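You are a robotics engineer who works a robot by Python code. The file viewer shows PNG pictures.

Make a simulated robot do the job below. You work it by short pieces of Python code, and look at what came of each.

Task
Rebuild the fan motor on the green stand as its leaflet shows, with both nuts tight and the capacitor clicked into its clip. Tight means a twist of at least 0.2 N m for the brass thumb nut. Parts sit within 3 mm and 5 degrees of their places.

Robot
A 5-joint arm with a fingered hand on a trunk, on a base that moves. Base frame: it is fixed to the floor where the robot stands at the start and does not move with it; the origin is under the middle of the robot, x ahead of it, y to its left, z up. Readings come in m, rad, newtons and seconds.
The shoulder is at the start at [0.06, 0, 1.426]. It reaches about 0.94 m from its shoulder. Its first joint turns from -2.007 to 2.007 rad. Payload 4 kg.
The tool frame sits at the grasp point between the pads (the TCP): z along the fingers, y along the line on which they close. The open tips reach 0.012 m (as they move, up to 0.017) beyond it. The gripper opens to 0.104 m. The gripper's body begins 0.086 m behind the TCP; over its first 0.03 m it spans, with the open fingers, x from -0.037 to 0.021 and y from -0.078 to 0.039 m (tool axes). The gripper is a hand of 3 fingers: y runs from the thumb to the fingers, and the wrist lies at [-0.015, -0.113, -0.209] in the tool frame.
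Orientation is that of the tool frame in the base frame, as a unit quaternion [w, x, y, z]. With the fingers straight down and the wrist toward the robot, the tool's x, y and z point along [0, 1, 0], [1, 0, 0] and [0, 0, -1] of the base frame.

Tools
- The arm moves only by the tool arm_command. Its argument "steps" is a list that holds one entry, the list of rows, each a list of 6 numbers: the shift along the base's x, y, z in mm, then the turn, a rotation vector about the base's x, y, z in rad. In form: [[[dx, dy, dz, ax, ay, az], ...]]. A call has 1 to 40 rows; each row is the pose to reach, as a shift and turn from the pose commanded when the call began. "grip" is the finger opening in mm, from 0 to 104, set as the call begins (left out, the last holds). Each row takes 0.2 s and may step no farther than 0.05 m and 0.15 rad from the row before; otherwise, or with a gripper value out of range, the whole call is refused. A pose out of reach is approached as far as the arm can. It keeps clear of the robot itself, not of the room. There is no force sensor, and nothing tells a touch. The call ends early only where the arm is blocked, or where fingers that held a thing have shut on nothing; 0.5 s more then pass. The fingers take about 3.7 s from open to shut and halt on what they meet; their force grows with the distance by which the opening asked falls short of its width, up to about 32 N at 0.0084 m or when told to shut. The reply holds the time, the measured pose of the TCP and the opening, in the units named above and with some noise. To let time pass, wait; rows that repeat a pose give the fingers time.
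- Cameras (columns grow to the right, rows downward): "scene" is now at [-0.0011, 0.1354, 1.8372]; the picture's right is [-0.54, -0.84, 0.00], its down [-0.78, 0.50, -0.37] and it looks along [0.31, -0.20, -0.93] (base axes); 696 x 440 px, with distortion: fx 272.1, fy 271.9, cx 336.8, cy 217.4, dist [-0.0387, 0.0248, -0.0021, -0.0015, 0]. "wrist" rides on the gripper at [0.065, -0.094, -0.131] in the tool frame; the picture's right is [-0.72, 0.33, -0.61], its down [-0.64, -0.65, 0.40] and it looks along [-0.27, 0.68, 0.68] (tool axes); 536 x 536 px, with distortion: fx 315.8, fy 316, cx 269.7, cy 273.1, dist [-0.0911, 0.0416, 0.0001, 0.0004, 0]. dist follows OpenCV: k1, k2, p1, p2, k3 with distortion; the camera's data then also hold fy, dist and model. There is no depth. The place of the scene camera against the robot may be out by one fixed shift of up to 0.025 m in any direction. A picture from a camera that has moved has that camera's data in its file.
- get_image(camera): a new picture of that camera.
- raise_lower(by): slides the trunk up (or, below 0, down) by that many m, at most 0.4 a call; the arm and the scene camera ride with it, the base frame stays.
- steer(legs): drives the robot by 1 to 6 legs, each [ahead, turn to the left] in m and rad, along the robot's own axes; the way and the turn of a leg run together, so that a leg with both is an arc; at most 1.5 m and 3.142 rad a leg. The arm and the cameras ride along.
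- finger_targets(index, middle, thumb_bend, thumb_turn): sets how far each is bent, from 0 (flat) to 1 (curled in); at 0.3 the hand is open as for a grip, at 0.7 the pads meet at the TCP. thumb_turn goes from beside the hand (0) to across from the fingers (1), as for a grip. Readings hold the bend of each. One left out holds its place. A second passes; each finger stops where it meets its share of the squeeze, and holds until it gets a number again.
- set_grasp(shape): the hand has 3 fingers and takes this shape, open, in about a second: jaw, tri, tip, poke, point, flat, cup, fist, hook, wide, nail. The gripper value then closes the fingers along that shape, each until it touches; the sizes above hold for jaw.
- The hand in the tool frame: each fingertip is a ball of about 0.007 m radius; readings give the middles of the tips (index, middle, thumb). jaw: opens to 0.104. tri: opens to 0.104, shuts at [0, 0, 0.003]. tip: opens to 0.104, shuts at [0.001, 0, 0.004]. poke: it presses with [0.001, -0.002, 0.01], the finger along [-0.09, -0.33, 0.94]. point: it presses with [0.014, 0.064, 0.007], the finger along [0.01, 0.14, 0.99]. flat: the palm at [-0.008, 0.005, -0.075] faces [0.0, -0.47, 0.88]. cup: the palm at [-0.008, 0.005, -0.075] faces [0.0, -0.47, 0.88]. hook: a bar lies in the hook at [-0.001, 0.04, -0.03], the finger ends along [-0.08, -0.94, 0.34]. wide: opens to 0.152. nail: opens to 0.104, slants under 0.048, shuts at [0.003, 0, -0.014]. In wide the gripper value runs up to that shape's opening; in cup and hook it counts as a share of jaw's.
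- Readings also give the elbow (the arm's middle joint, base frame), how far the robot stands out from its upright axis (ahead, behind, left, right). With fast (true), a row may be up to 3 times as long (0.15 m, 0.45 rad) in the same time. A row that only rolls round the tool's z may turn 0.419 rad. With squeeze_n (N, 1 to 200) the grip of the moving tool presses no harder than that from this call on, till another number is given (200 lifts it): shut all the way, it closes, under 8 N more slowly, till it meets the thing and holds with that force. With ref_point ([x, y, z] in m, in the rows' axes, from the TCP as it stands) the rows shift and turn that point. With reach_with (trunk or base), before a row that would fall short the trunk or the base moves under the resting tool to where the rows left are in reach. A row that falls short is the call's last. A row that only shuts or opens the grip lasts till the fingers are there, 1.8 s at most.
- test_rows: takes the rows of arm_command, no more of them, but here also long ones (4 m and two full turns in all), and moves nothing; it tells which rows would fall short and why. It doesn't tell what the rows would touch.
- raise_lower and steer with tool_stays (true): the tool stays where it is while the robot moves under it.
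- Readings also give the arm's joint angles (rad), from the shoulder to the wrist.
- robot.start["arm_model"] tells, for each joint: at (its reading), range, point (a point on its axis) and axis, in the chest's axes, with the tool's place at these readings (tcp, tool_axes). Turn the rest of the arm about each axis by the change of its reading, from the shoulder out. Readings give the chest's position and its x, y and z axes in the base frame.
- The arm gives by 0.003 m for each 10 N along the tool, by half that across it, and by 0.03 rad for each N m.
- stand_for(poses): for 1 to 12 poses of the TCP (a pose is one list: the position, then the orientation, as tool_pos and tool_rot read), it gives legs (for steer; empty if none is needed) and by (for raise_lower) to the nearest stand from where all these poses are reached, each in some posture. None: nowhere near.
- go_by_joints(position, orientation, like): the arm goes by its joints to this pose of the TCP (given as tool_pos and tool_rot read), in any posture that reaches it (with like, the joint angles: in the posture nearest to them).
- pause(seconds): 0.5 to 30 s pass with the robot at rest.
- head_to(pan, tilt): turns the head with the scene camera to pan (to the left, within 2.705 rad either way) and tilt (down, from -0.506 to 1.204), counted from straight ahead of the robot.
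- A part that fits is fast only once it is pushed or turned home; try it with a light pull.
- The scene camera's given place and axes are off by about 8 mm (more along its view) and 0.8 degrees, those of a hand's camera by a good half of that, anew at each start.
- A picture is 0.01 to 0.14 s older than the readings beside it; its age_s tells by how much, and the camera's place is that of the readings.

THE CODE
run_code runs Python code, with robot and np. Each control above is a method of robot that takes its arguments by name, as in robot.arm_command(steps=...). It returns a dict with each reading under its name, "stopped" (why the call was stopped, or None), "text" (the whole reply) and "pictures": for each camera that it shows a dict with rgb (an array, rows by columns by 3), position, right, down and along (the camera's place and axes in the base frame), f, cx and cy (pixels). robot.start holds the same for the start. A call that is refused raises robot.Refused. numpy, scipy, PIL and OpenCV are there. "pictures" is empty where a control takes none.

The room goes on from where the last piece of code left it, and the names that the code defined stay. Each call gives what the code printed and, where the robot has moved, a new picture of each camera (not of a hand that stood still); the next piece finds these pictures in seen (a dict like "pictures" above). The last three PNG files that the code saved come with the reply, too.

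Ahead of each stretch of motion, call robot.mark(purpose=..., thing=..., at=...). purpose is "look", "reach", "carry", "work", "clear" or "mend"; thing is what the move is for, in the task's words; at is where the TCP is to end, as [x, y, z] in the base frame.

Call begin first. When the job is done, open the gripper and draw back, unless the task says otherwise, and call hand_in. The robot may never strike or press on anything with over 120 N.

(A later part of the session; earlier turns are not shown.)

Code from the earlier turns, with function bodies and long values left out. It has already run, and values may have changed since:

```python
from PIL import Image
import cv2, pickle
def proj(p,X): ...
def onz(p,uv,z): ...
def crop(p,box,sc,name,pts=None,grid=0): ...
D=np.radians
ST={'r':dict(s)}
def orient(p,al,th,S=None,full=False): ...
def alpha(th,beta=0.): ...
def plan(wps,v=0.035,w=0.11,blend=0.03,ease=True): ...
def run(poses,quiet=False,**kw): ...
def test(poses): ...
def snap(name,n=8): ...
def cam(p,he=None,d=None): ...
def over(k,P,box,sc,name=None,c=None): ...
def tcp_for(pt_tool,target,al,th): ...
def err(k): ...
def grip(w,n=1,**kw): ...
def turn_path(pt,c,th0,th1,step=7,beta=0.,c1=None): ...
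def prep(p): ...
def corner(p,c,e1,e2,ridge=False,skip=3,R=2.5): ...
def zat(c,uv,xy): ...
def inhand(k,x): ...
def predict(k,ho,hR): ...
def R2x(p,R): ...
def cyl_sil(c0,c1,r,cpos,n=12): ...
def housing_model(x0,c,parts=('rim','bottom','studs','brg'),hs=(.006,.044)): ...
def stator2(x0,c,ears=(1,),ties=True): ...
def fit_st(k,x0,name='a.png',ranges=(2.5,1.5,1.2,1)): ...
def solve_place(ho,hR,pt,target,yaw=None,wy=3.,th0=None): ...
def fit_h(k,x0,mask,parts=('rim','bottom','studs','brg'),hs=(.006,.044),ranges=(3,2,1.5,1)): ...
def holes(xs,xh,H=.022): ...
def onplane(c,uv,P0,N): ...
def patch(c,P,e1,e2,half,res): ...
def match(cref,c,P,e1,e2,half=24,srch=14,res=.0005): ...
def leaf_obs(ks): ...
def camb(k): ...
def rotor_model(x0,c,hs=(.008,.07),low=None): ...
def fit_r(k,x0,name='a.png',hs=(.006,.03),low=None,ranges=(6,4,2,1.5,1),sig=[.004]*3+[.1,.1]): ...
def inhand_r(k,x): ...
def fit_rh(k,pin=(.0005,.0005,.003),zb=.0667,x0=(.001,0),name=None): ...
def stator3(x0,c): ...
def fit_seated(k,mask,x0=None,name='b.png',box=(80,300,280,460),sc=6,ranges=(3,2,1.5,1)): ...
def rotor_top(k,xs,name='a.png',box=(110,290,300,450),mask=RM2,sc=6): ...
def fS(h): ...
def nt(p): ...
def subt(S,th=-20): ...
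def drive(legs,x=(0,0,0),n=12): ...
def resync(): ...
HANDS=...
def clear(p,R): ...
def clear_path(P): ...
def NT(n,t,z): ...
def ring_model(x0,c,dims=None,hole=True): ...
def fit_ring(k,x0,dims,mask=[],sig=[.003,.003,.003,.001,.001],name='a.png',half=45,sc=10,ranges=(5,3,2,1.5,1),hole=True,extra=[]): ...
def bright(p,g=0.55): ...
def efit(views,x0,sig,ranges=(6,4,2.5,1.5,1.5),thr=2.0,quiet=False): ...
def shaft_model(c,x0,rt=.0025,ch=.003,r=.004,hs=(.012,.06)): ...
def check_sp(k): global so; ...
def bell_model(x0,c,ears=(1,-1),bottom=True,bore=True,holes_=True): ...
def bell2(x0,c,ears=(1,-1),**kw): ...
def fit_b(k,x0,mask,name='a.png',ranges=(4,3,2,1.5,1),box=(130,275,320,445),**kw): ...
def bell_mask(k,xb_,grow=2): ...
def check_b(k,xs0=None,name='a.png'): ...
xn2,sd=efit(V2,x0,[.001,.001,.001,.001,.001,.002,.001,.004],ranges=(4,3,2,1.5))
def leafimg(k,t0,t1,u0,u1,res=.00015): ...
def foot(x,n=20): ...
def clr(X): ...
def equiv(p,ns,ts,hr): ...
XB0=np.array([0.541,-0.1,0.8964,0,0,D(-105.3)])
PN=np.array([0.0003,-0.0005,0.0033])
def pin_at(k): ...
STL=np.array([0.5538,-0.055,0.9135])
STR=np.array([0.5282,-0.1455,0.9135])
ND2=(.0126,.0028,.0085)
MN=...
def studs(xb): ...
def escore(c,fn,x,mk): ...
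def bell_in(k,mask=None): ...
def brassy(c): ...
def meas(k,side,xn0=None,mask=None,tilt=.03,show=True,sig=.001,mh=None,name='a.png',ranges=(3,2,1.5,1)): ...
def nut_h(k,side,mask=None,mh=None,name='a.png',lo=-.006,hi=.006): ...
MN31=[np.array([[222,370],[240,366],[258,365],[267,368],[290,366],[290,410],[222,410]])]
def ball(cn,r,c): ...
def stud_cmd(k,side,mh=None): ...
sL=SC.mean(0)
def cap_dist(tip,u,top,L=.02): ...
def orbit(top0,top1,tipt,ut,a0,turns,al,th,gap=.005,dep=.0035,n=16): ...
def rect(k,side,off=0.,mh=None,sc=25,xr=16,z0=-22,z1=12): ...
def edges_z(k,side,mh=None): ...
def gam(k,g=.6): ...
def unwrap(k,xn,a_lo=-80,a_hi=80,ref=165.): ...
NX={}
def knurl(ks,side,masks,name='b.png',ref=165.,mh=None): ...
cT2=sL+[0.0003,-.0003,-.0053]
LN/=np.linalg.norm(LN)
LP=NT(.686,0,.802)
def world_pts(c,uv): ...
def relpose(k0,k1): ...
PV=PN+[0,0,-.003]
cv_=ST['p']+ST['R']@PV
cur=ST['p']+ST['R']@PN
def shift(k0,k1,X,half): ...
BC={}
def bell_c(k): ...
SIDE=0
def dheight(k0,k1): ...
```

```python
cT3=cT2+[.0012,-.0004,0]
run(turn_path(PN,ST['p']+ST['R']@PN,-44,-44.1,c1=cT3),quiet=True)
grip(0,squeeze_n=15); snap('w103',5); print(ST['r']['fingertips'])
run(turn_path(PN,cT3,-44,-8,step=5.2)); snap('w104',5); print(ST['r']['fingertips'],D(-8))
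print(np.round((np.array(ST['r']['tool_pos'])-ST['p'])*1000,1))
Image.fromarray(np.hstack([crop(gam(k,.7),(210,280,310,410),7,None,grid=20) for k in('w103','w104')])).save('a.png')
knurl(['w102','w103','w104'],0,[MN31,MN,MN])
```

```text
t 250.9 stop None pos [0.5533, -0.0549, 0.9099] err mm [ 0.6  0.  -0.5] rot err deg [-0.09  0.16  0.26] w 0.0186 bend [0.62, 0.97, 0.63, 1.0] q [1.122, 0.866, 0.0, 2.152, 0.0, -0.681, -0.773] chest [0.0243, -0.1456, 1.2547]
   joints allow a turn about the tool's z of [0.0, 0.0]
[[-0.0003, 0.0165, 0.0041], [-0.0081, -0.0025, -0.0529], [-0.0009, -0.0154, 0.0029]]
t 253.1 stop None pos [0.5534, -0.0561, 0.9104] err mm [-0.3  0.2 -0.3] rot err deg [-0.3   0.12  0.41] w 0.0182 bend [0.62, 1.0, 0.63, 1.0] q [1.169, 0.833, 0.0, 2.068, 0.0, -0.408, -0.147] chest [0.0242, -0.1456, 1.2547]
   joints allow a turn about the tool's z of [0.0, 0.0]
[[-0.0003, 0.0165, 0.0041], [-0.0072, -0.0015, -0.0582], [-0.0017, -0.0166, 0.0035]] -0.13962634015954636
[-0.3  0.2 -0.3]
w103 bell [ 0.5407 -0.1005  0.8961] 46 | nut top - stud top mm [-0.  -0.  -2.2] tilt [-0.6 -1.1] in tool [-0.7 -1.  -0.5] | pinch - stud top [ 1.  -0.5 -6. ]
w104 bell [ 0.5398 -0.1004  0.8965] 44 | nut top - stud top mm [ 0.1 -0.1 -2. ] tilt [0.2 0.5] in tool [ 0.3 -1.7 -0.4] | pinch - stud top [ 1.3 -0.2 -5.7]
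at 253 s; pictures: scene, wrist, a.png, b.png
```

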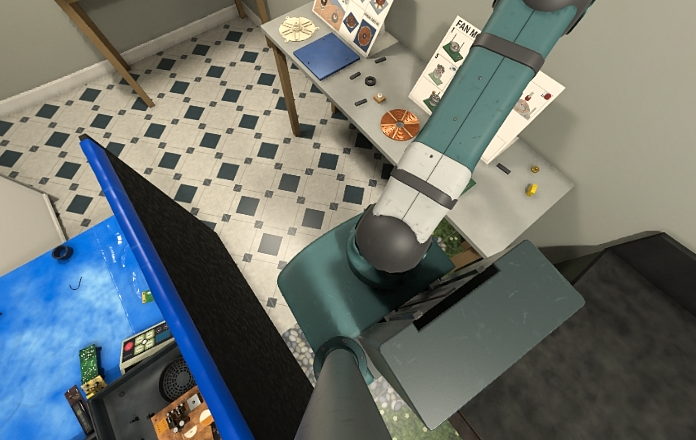

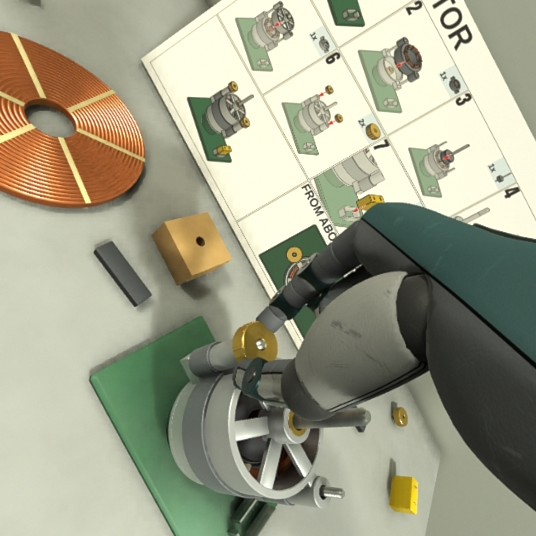

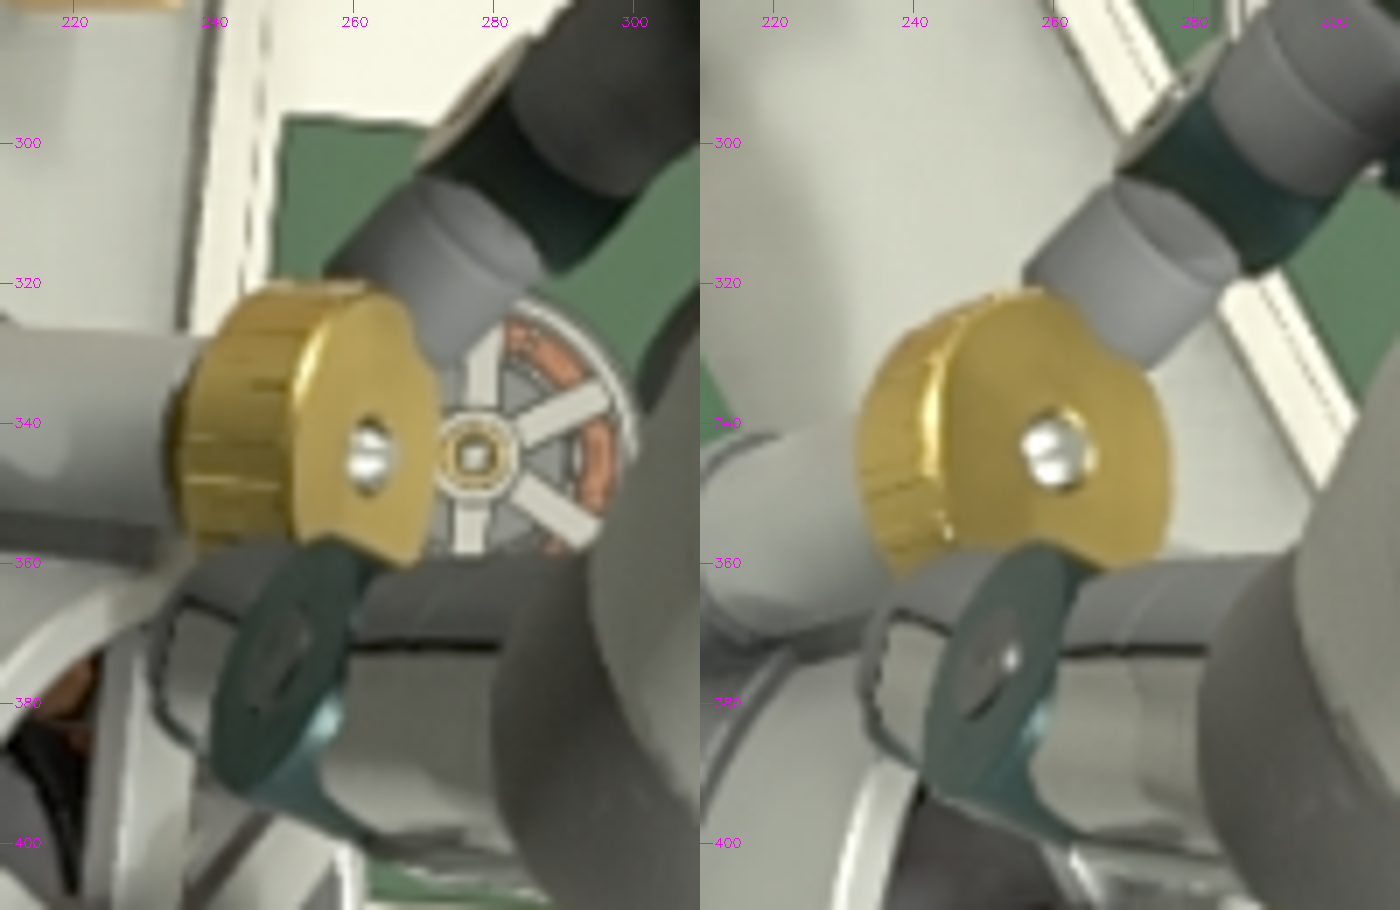

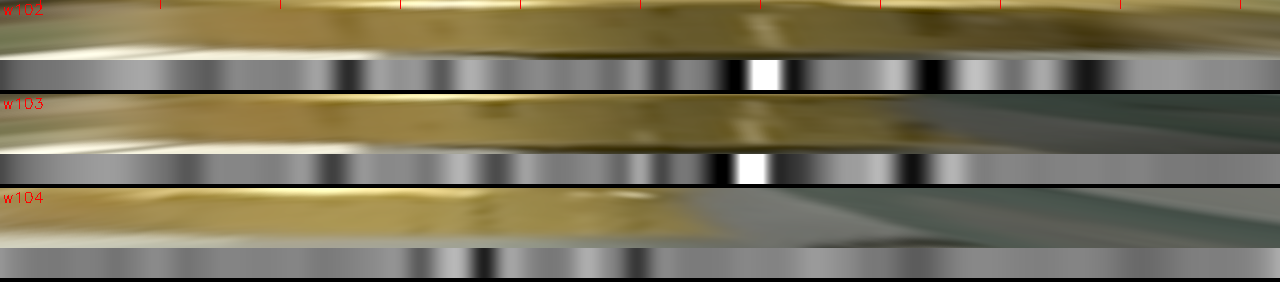

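```python
run(turn_path(PN,cT3,-8,8,step=5.4)); snap('w105',8); print(ST['r']['fingertips'],D(8))
grip(29); snap('w106',8); print(ST['r']['fingertips'])
relpose('w106','w105')
knurl(['w103','w104','w105','w106'],0,[MN,MN,MN,MN31],ref=150.)
def topview(k,sc=16):
    c=cam(k); xn=NX[k]; X,Y=np.meshgrid(np.arange(-14.5,14.5,1/sc),np.arange(14.5,-14.5,-1/sc)); P=xn[:3]+np.stack([X,Y,0*X-.3],-1).reshape(-1,3)/1000
    uv=proj(c,P).reshape(X.shape+(2,)).astype(np.float32); return np.clip(cv2.remap(c['rgb'].astype(np.float32),uv[...,0],uv[...,1],cv2.INTER_CUBIC),0,255).astype(np.uint8)
Image.fromarray(np.hstack([topview(k) for k in('w104','w105','w106')])).save('c.png')
Image.fromarray(np.hstack([crop(gam(k,.7),(210,280,310,410),7,None,grid=20) for k in('w105','w106')])).save('a.png')
```

```text
t 254.2 stop None pos [0.5527, -0.06, 0.9118] err mm [-1.  -3.   1.1] rot err deg [-0.29  0.06  0.24] w 0.0186 bend [0.62, 1.0, 0.63, 1.0] q [1.196, 0.834, 0.0, 2.082, 0.0, -0.428, 0.131] chest [0.0243, -0.1461, 1.2553]
   joints allow a turn about the tool's z of [0.0, 0.0]
[[-0.0003, 0.0165, 0.0041], [-0.0087, -0.0031, -0.0596], [-0.0014, -0.0151, 0.002]] 0.13962634015954636
t 256.0 stop None pos [0.5523, -0.0577, 0.9099] err mm [-1.4 -0.7 -0.8] rot err deg [-0.29  0.05  0.32] w 0.0295 bend [0.58, 0.94, 0.58, 1.0] q [1.194, 0.836, 0.0, 2.082, 0.0, -0.426, 0.133] chest [0.0247, -0.1457, 1.2545]
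   joints allow a turn about the tool's z of [0.0, 0.0]
[[-0.0003, 0.0224, 0.004], [-0.0092, -0.0053, -0.0481], [-0.0011, -0.022, 0.0028]]
w106 w105 n 323 res 0.029 dp mm [ 0.46 -0.99  0.04] dr deg [-0.056  0.104  0.059] | by readings [-0.18 -2.68  0.98] [ 0.106  0.066 -0.21 ]
w105 bell [ 0.54   -0.1005  0.8967] 42 | nut top - stud top mm [ 0.  -0.1 -1.6] tilt [-0.2 -0.3] in tool [ 4.6 -1.5 -0.7] | pinch - stud top [ 0.7 -4.1 -5.9]
w106 bell [ 0.5408 -0.099   0.896 ] 39 | nut top - stud top mm [ 0.   0.  -1.6] tilt [0.2 0.3] in tool [ 3.7 -1.  -1. ] | pinch - stud top [ 0.3 -3.  -6.2]
at 256 s; pictures: scene, wrist, b.png, c.png, a.png
```

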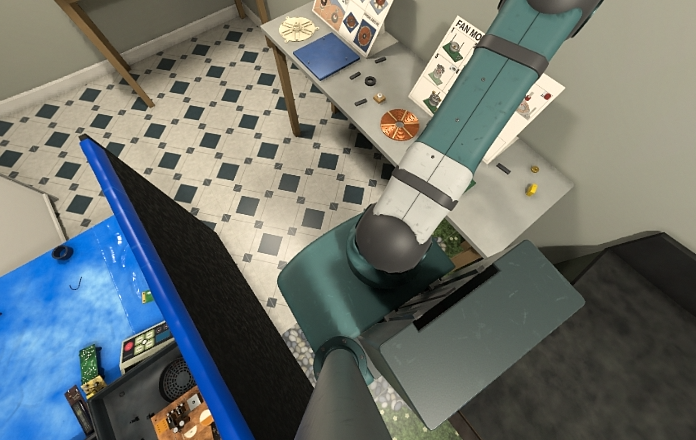

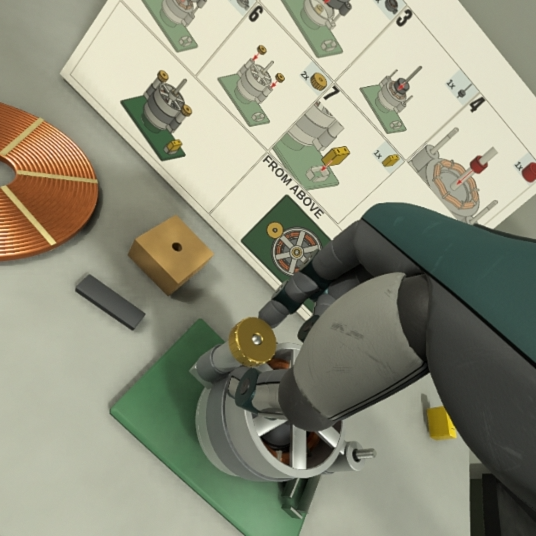

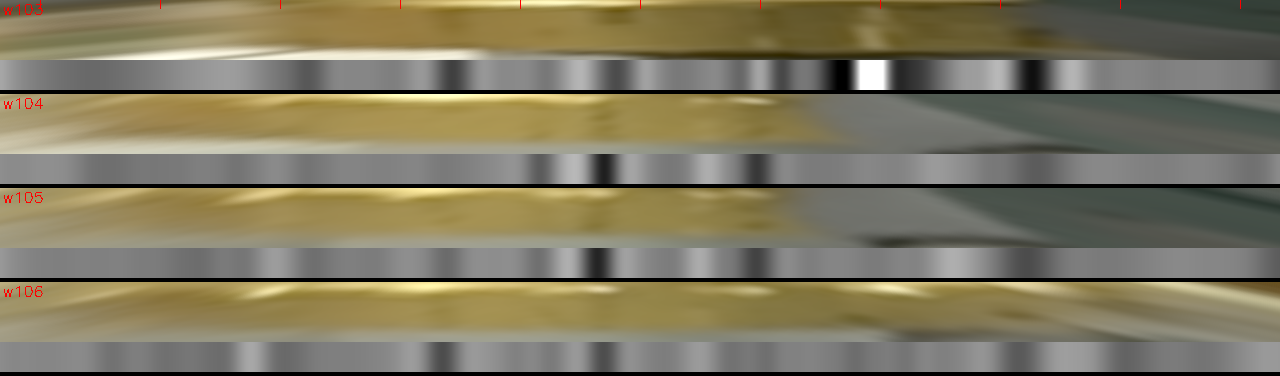

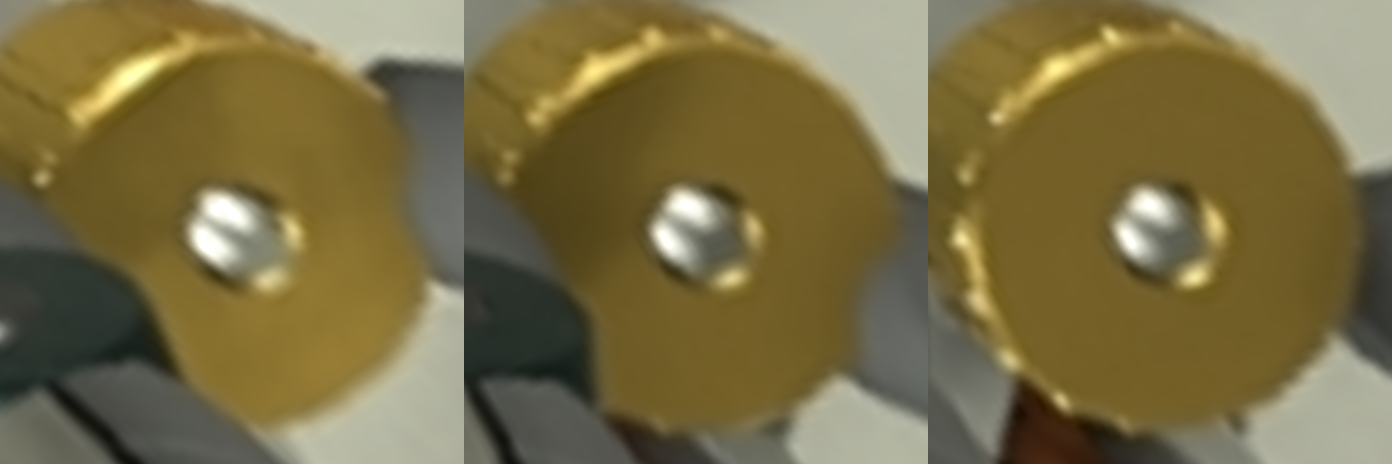

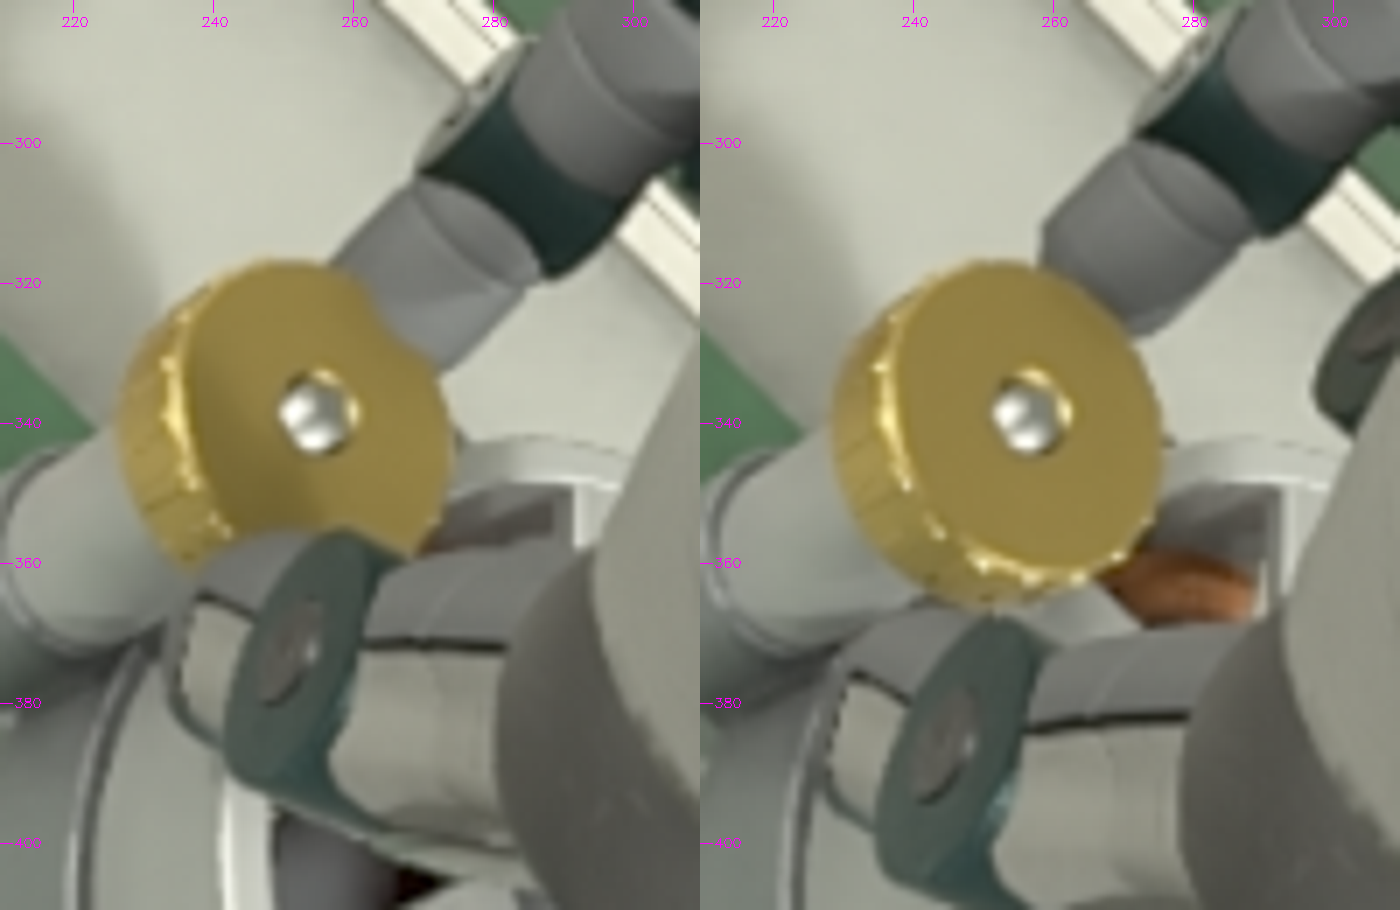

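```python
th=D(-20); al=alpha(th)
pa=tcp_for(PN,[0.745,-0.352,0.848],al,th)
P=plan([(ST['p']+[0,.003,.07],None,None),((ST['p']+pa)/2*[1,1,0]+[0,0,.985],al,th),(pa+[0,0,.04],),(pa,)],v=0.04,blend=.035); clear_path(P); test(P+[(pa-[0,0,.038],orient(pa,al,th))])
print([np.round(p[0],3).tolist() for p in P])
```

```text
{'wall': np.float64(0.029), 'table': np.float64(0.039), 'coil': np.float64(0.59), 'fan': np.float64(0.024)}
every row is in reach
fingertips at the last pose, as now bent (base frame): [[0.767, -0.355, 0.809], [0.741, -0.35, 0.862], [0.723, -0.352, 0.811]] 17
[[0.554, -0.057, 0.916], [0.554, -0.056, 0.932], [0.555, -0.057, 0.957], [0.564, -0.07, 0.978], [0.583, -0.1, 0.982], [0.605, -0.134, 0.983], [0.626, -0.167, 0.984], [0.647, -0.2, 0.981], [0.666, -0.23, 0.969], [0.686, -0.259, 0.95], [0.705, -0.289, 0.931], [0.724, -0.318, 0.913], [0.739, -0.341, 0.892], [0.745, -0.351, 0.873], [0.746, -0.352, 0.857], [0.746, -0.352, 0.851]]
at 256 s; pictures: scene, wrist
```

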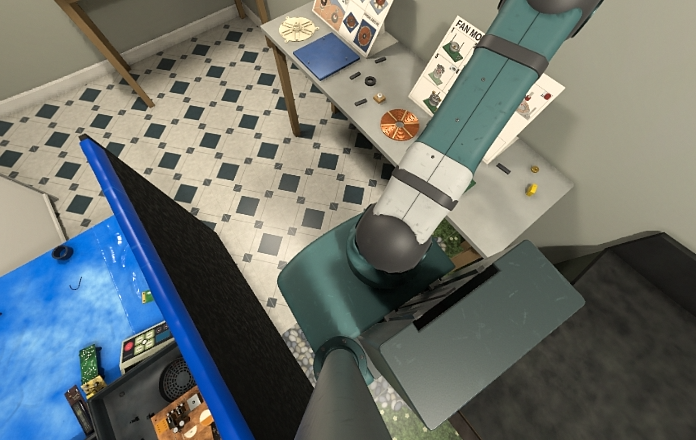

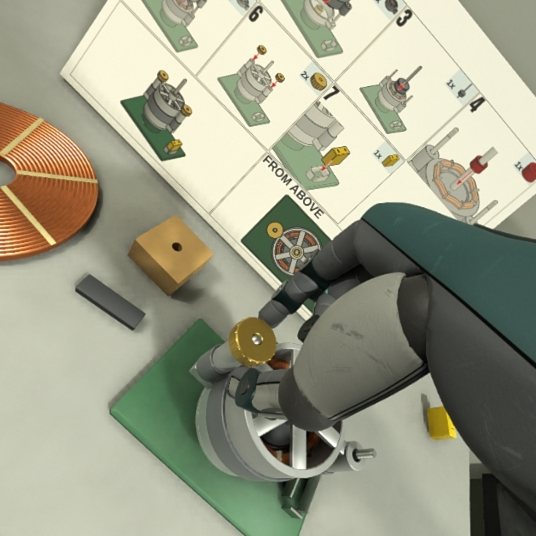

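```python
print(HANDS.round(3)); print(nt(onz(cam('w61'),(187,251),.803)),nt(onz(cam('w62'),(226,220),.803)),nt(onplane(cam('w62'),(419,106),LP,LN)))
print([round(clear(*q)['fan'],3) for q in P+[(pa-[0,0,.038],orient(pa,al,th))]])
mid=NT(.67,-.075,.975)
P=plan([(ST['p']+[0,.003,.072],None,None),(mid,al,th),(pa+[0,0,.035],),(pa,)],v=0.04,blend=.035); print([round(clear(*q)['fan'],3) for q in P]); print([np.round(p[0],3).tolist() for p in P])
```

```text
[[ 0.     0.02   0.003  0.007]
 [ 0.    -0.02   0.003  0.008]
 [ 0.     0.026 -0.013  0.009]
 [ 0.002  0.033 -0.035  0.01 ]
 [ 0.012  0.031 -0.075  0.011]
 [-0.018  0.031 -0.075  0.011]
 [-0.027  0.029 -0.09   0.01 ]
 [ 0.011  0.029 -0.11   0.01 ]
 [-0.008 -0.01  -0.115  0.035]
 [ 0.004 -0.03  -0.06   0.02 ]
 [ 0.    -0.045 -0.1    0.025]
 [-0.015 -0.071 -0.153  0.045]
 [ 0.065 -0.094 -0.131  0.025]
 [-0.015 -0.113 -0.209  0.06 ]]
[ 0.694 -0.02 ] [ 0.696 -0.015] [ 0.83  -0.011]
[np.float64(0.15), np.float64(0.158), np.float64(0.168), np.float64(0.167), np.float64(0.146), np.float64(0.121), np.float64(0.095), np.float64(0.069), np.float64(0.041), np.float64(0.024), np.float64(0.024), np.float64(0.04), np.float64(0.059), np.float64(0.06), np.float64(0.054), np.float64(0.052), np.float64(0.038)]
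[np.float64(0.149), np.float64(0.157), np.float64(0.168), np.float64(0.172), np.float64(0.159), np.float64(0.139), np.float64(0.119), np.float64(0.1), np.float64(0.085), np.float64(0.069), np.float64(0.056), np.float64(0.047), np.float64(0.053), np.float64(0.062), np.float64(0.06), np.float64(0.054), np.float64(0.052)]
[[0.554, -0.057, 0.916], [0.554, -0.056, 0.93], [0.554, -0.056, 0.954], [0.558, -0.066, 0.975], [0.568, -0.095, 0.981], [0.581, -0.131, 0.98], [0.594, -0.167, 0.978], [0.607, -0.203, 0.977], [0.621, -0.237, 0.974], [0.64, -0.265, 0.963], [0.665, -0.286, 0.945], [0.691, -0.307, 0.926], [0.717, -0.328, 0.907], [0.736, -0.344, 0.888], [0.745, -0.351, 0.871], [0.746, -0.352, 0.856], [0.746, -0.352, 0.851]]
at 256 s; pictures: none, as the robot has not moved
```

```python
robot.mark(purpose='reach',thing='second brass thumb nut',at=[0.745,-0.352,0.813])
run(P,grip=37,squeeze_n=20); snap('w107',8); err('w107'); print(ST['r']['fingertips'])
x=fit_ring('w107',xn2[:5],ND2,sig=[.003,.003,.0015,.001,.001],half=32,sc=14,ranges=(6,4,3,2,1.5,1))
print('nut top - pinch mm',((x[:3]-pin_at('w107'))*1000).round(1))
```

```text
t 259.9 stop None pos [0.7453, -0.3514, 0.8506] err mm [-0.2  0.2 -0.7] rot err deg [0.09 0.05 0.09] w 0.0336 bend [0.55, 0.93, 0.57, 1.0] q [1.578, 1.428, 0.0, 0.873, 0.0, 0.166, -0.351] chest [0.0248, -0.1458, 1.2545]
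   joints allow a turn about the tool's z of [0.0, 0.0]
w107 true-cmd mm [-0.58  0.63 -0.34] deg [0.16 0.19 0.  ]
[[-0.0001, 0.0257, 0.0042], [-0.009, -0.0038, -0.0464], [0.0001, -0.0261, 0.0033]]
efit n 80 of 84 med px 0.16
w107 [ 0.744  -0.3522  0.8115] [-0. -0.] sd [0.2 0.3 0.5] in tool mm [ 7.1 -0.7 38.8]
nut top - pinch mm [ -0.4  -0.8 -36.2]
at 260 s; pictures: scene, wrist, a.png
```

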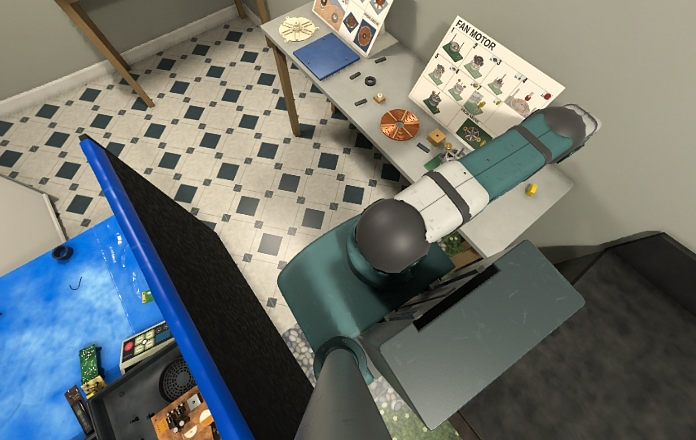

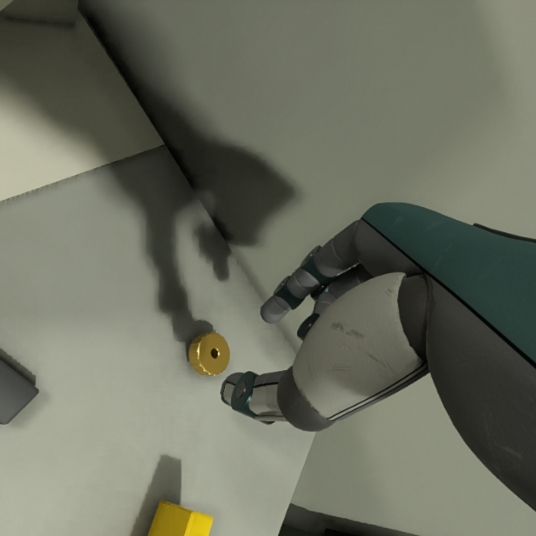

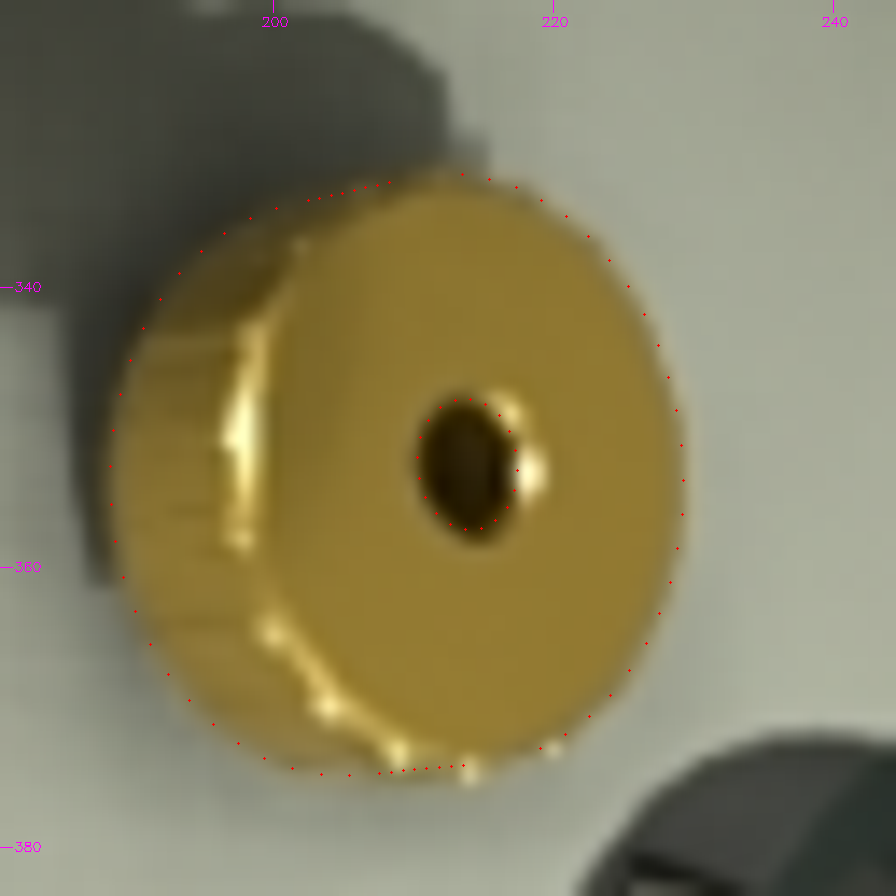

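```python
run(plan([(ST['p']+[-.0008,-.0004,-.0385],al,th)],v=0.015))
snap('w108',8); err('w108'); print(ST['r']['fingertips'])
x=fit_ring('w108',x,ND2,sig=[.003,.003,.002,.001,.001],half=55,sc=9,ranges=(6,4,3,2,1.5,1))
print('nut top - pinch mm',((x[:3]-pin_at('w108'))*1000).round(1))
```

```text
t 261.0 stop None pos [0.7446, -0.354, 0.8129] err mm [-0.1 -2.   0.1] rot err deg [0.09 0.05 0.14] w 0.0335 bend [0.55, 0.93, 0.57, 1.0] q [1.58, 1.538, 0.0, 0.761, 0.0, 0.168, -0.351] chest [0.0248, -0.1458, 1.2545]
   joints allow a turn about the tool's z of [0.0, 0.0]
w108 true-cmd mm [-1.32 -0.99  0.29] deg [0.05 0.22 0.12]
[[-0.0001, 0.0257, 0.0042], [-0.009, -0.0038, -0.0464], [0.0001, -0.0261, 0.0033]]
efit n 84 of 84 med px 0.25
w108 [ 0.7432 -0.3542  0.812 ] [ 0. -0.] sd [0.2 0.3 0.3] in tool mm [-1.  -0.1  1.3]
nut top - pinch mm [ 0.4 -0.9  2.2]
at 261 s; pictures: scene, wrist, a.png
```

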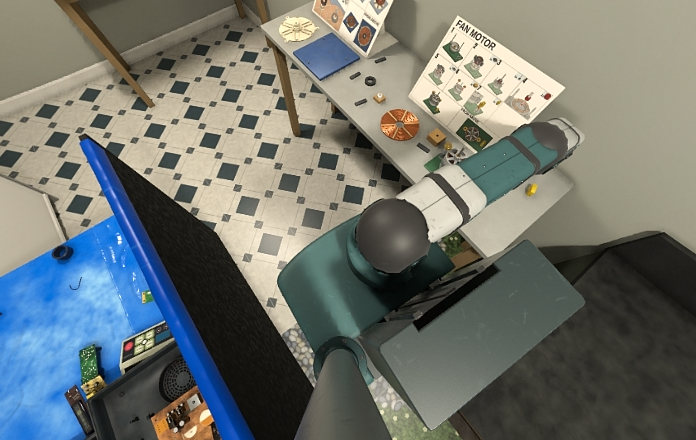

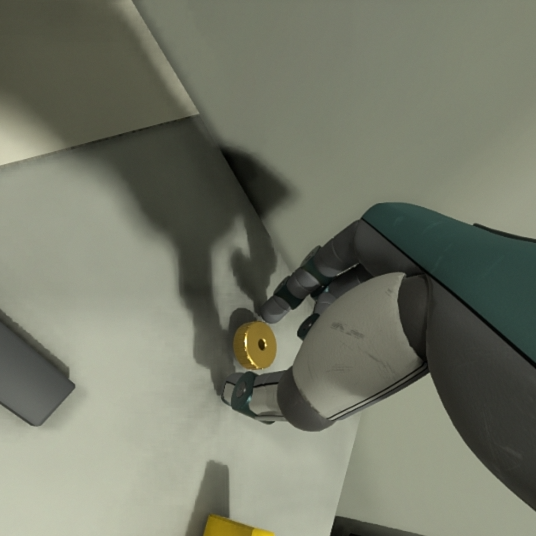

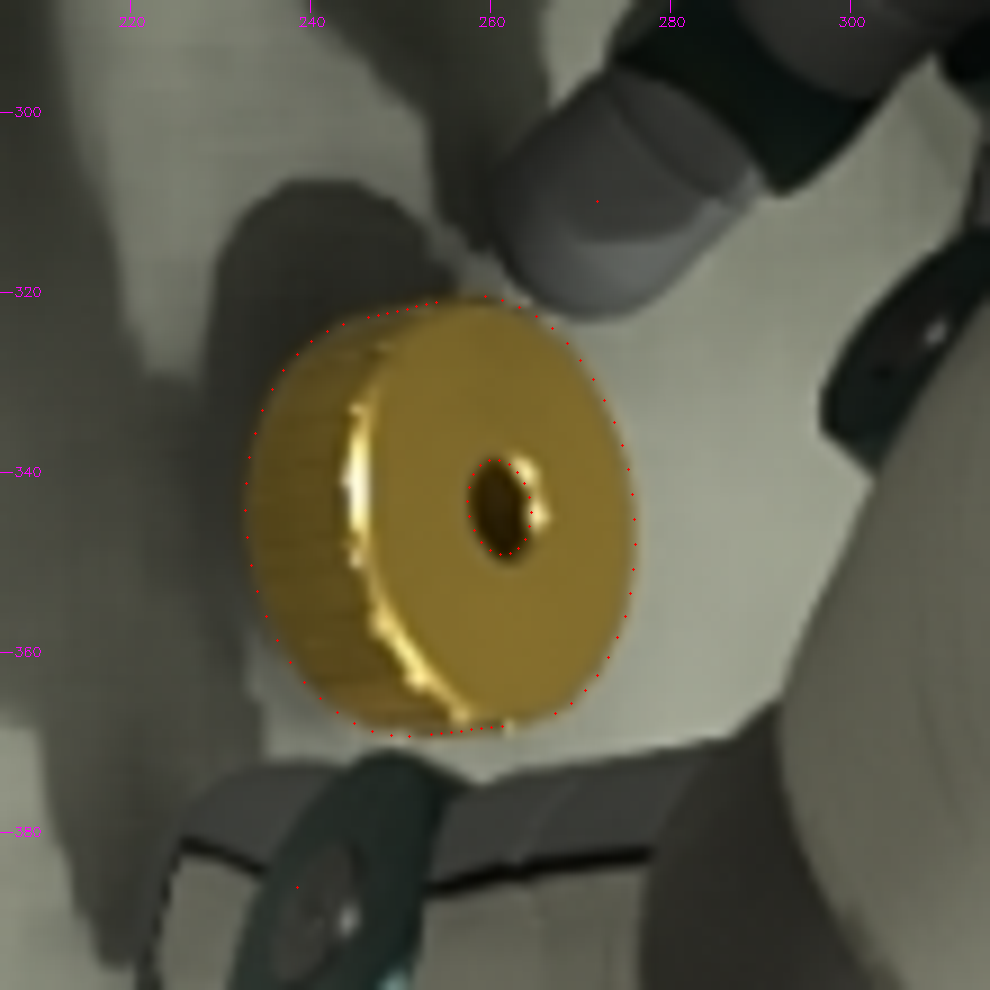

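```python
p=ST['p']+[.0001,-.0004,-.0013]
run([(p,orient(p,al,th))],grip=30,squeeze_n=12,quiet=True); grip(0,squeeze_n=12)
snap('w109',8); err('w109'); print(ST['r']['fingertips'])
x=fit_ring('w109',np.r_[pin_at('w109')+[0,0,.0037],0,0],ND2,mask=MN,sig=[.001,.001,.001,.04,.04],half=55,sc=9)
print('nut top - pinch mm',((x[:3]-pin_at('w109'))*1000).round(1))
```

```text
t 263.1 stop None pos [0.746, -0.3536, 0.813] err mm [ 1.2 -1.2  1.5] rot err deg [-0.08 -0.11  0.18] w 0.0171 bend [0.61, 0.96, 0.63, 1.0] q [1.58, 1.543, 0.0, 0.754, 0.0, 0.166, -0.351] chest [0.0246, -0.1459, 1.2545]
   joints allow a turn about the tool's z of [0.0, 0.0]
w109 true-cmd mm [2.26 1.52 2.52] deg [ 0.01 -0.07  0.14]
[[0.0005, 0.0168, 0.0045], [-0.0086, -0.0035, -0.0521], [-0.0004, -0.0174, 0.0032]]
efit n 56 of 84 med px 0.17
w109 [ 0.7461 -0.3512  0.8145] [1.6 1.1] sd [0.4 0.4 0.5] in tool mm [-0.4 -1.  -0.4]
nut top - pinch mm [-0.4  0.1  3.8]
at 263 s; pictures: scene, wrist, a.png
```

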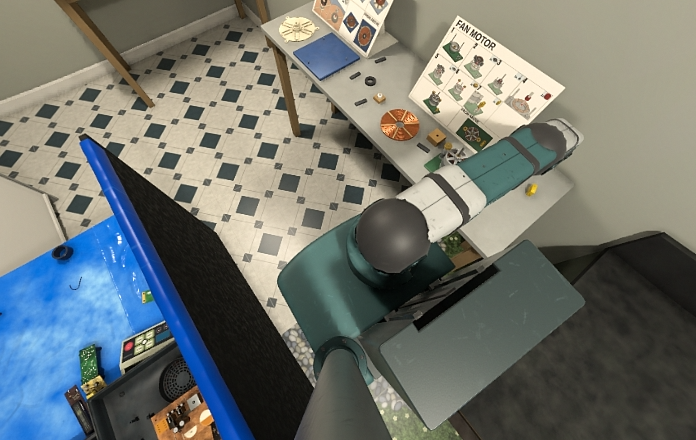

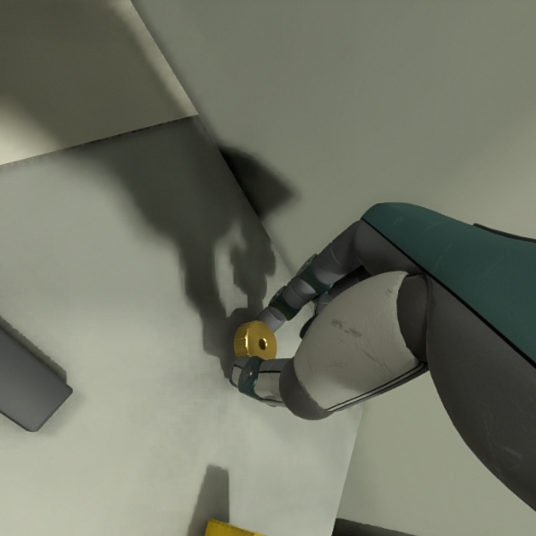

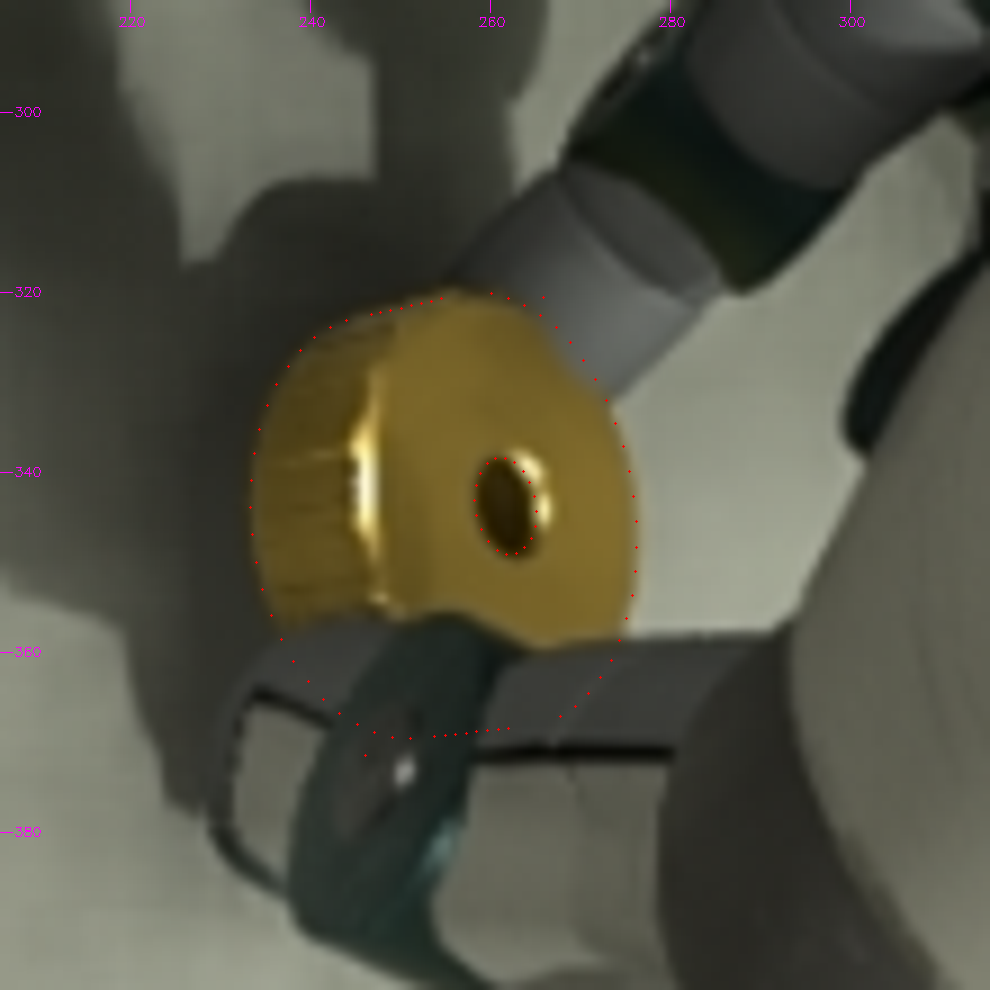

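```python
hn=np.array([-.0004,-.0008,-.0003]); sR=sL+STR-STL
pt=tcp_for(hn,sR+[0,0,.0175],al,th)
P=plan([(ST['p']+[0,0,.05],al,th),(NT(.69,-.085,.935),),(pt+[.006,-.012,.018],),(pt,)],v=0.035,blend=0.025); clear_path(P)
robot.mark(purpose='carry',thing='second brass thumb nut',at=[float(v) for v in pt])
run(P)
snap('w110',8); err('w110'); print(ST['r']['fingertips'])
xb,xn,st=meas('w110',1,tilt=.03)
over('w110',[bell2(XB0,cam('w110'),holes_=False,bore=False)(xb,cam('w110'))[:,:3]],(120,170,300,380),5,'b.png');
```

```text
{'wall': np.float64(0.03), 'table': np.float64(0.004), 'coil': np.float64(0.658), 'fan': np.float64(0.04)}
t 266.6 stop None pos [0.5261, -0.1456, 0.9297] err mm [-0.8  0.1 -0.1] rot err deg [-0.12  0.21 -0.02] w 0.0175 bend [0.61, 1.0, 0.63, 1.0] q [1.34, 0.75, 0.0, 2.183, 0.0, -0.466, -0.351] chest [0.0246, -0.1458, 1.2545]
   joints allow a turn about the tool's z of [0.0, 0.0]
w110 true-cmd mm [ 0.48 -1.33  1.56] deg [ 0.05  0.24 -0.03]
[[0.0005, 0.0168, 0.0045], [-0.0079, -0.0028, -0.0577], [-0.0003, -0.0178, 0.0028]]
w110 bell [ 0.5408 -0.1006  0.898 ] 43 | nut top - stud top mm [-1.9 -2.2 16.2] tilt [0.2 1. ] in tool [-1.  -0.9  0.3] | pinch - stud top [-1.6 -1.5 13.1]
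at 267 s; pictures: scene, wrist, a.png, b.png
```

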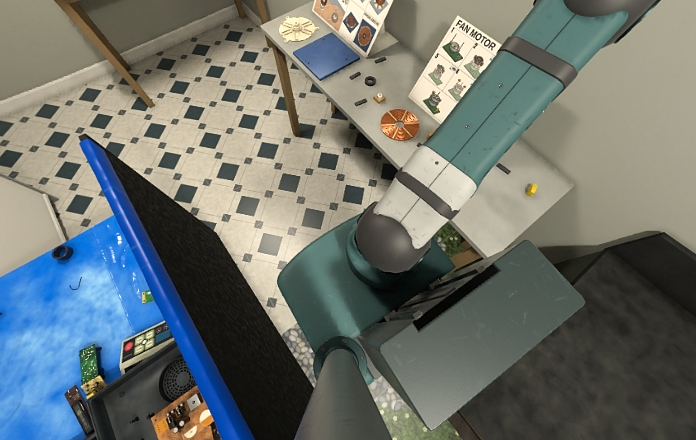

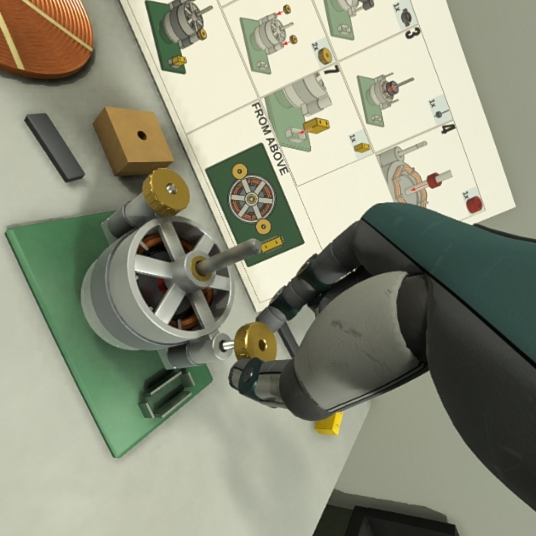

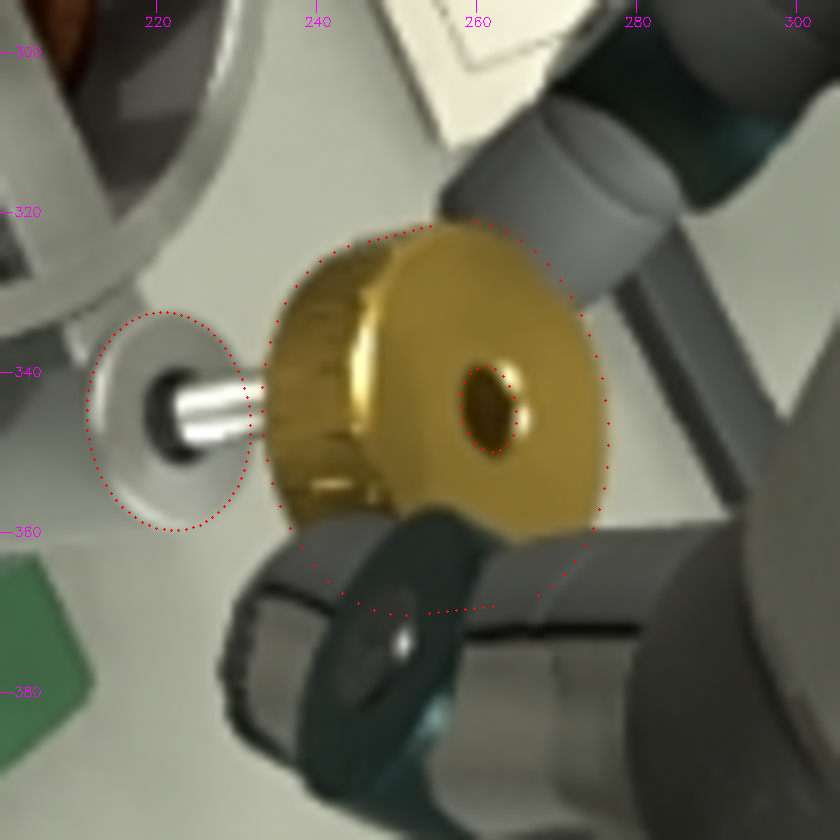

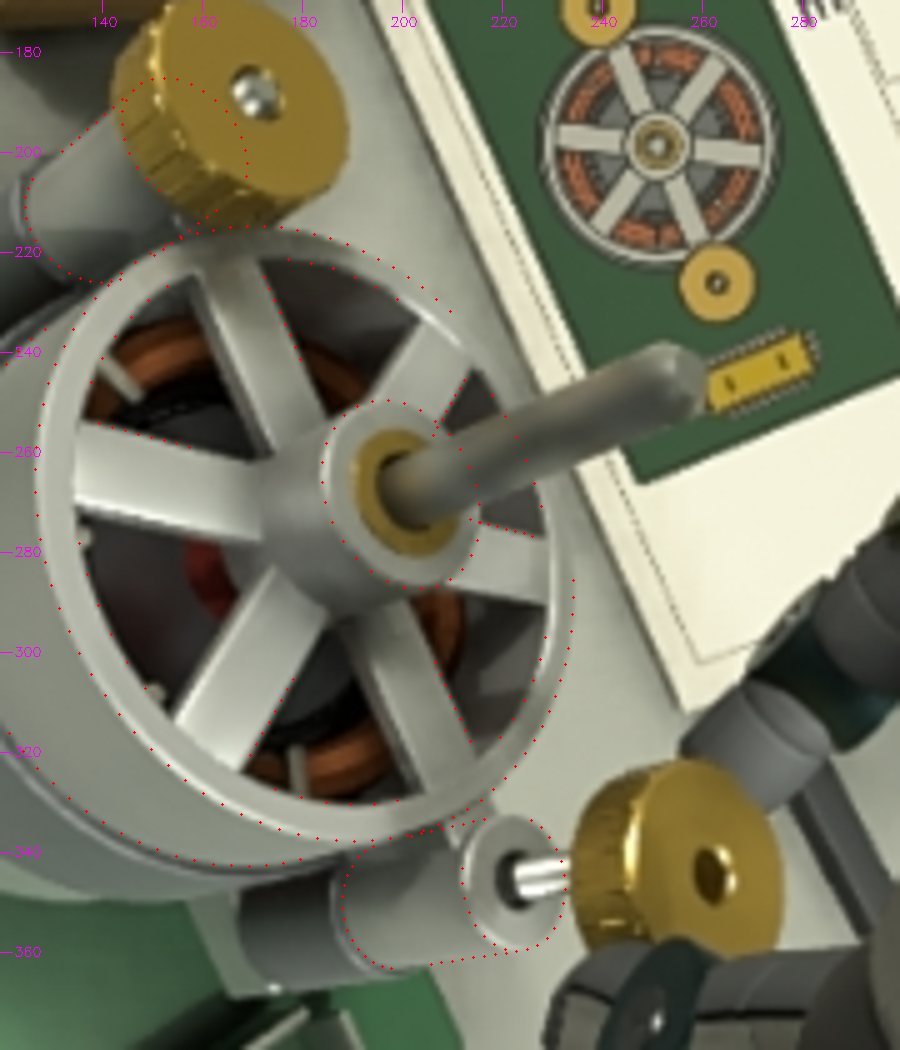

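```python
run(plan([(ST['p']+[.0019,.0016,-.002],al,th)],v=0.002))
snap('w111',8); err('w111'); print(ST['r']['fingertips'])
xb,xn,st=meas('w111',1,tilt=.02)
```

```text
t 267.4 stop None pos [0.5283, -0.1436, 0.9287] err mm [-0.5  0.5  0.9] rot err deg [ 0.2   0.25 -0.07] w 0.0175 bend [0.61, 1.0, 0.63, 1.0] q [1.335, 0.757, 0.0, 2.176, 0.0, -0.464, -0.346] chest [0.0248, -0.1457, 1.2545]
   joints allow a turn about the tool's z of [0.0, 0.0]
w111 true-cmd mm [0.09 0.3  1.85] deg [ 0.21  0.29 -0.08]
[[0.0005, 0.0168, 0.0045], [-0.0079, -0.0028, -0.0577], [-0.0003, -0.0178, 0.0028]]
w111 bell [ 0.5397 -0.0994  0.8972] 44 | nut top - stud top mm [ 0.7 -0.2 15.2] tilt [0.4 0.8] in tool [-1.  -0.9  0.4] | pinch - stud top [ 0.9  0.6 12.1]
at 267 s; pictures: scene, wrist, a.png
```

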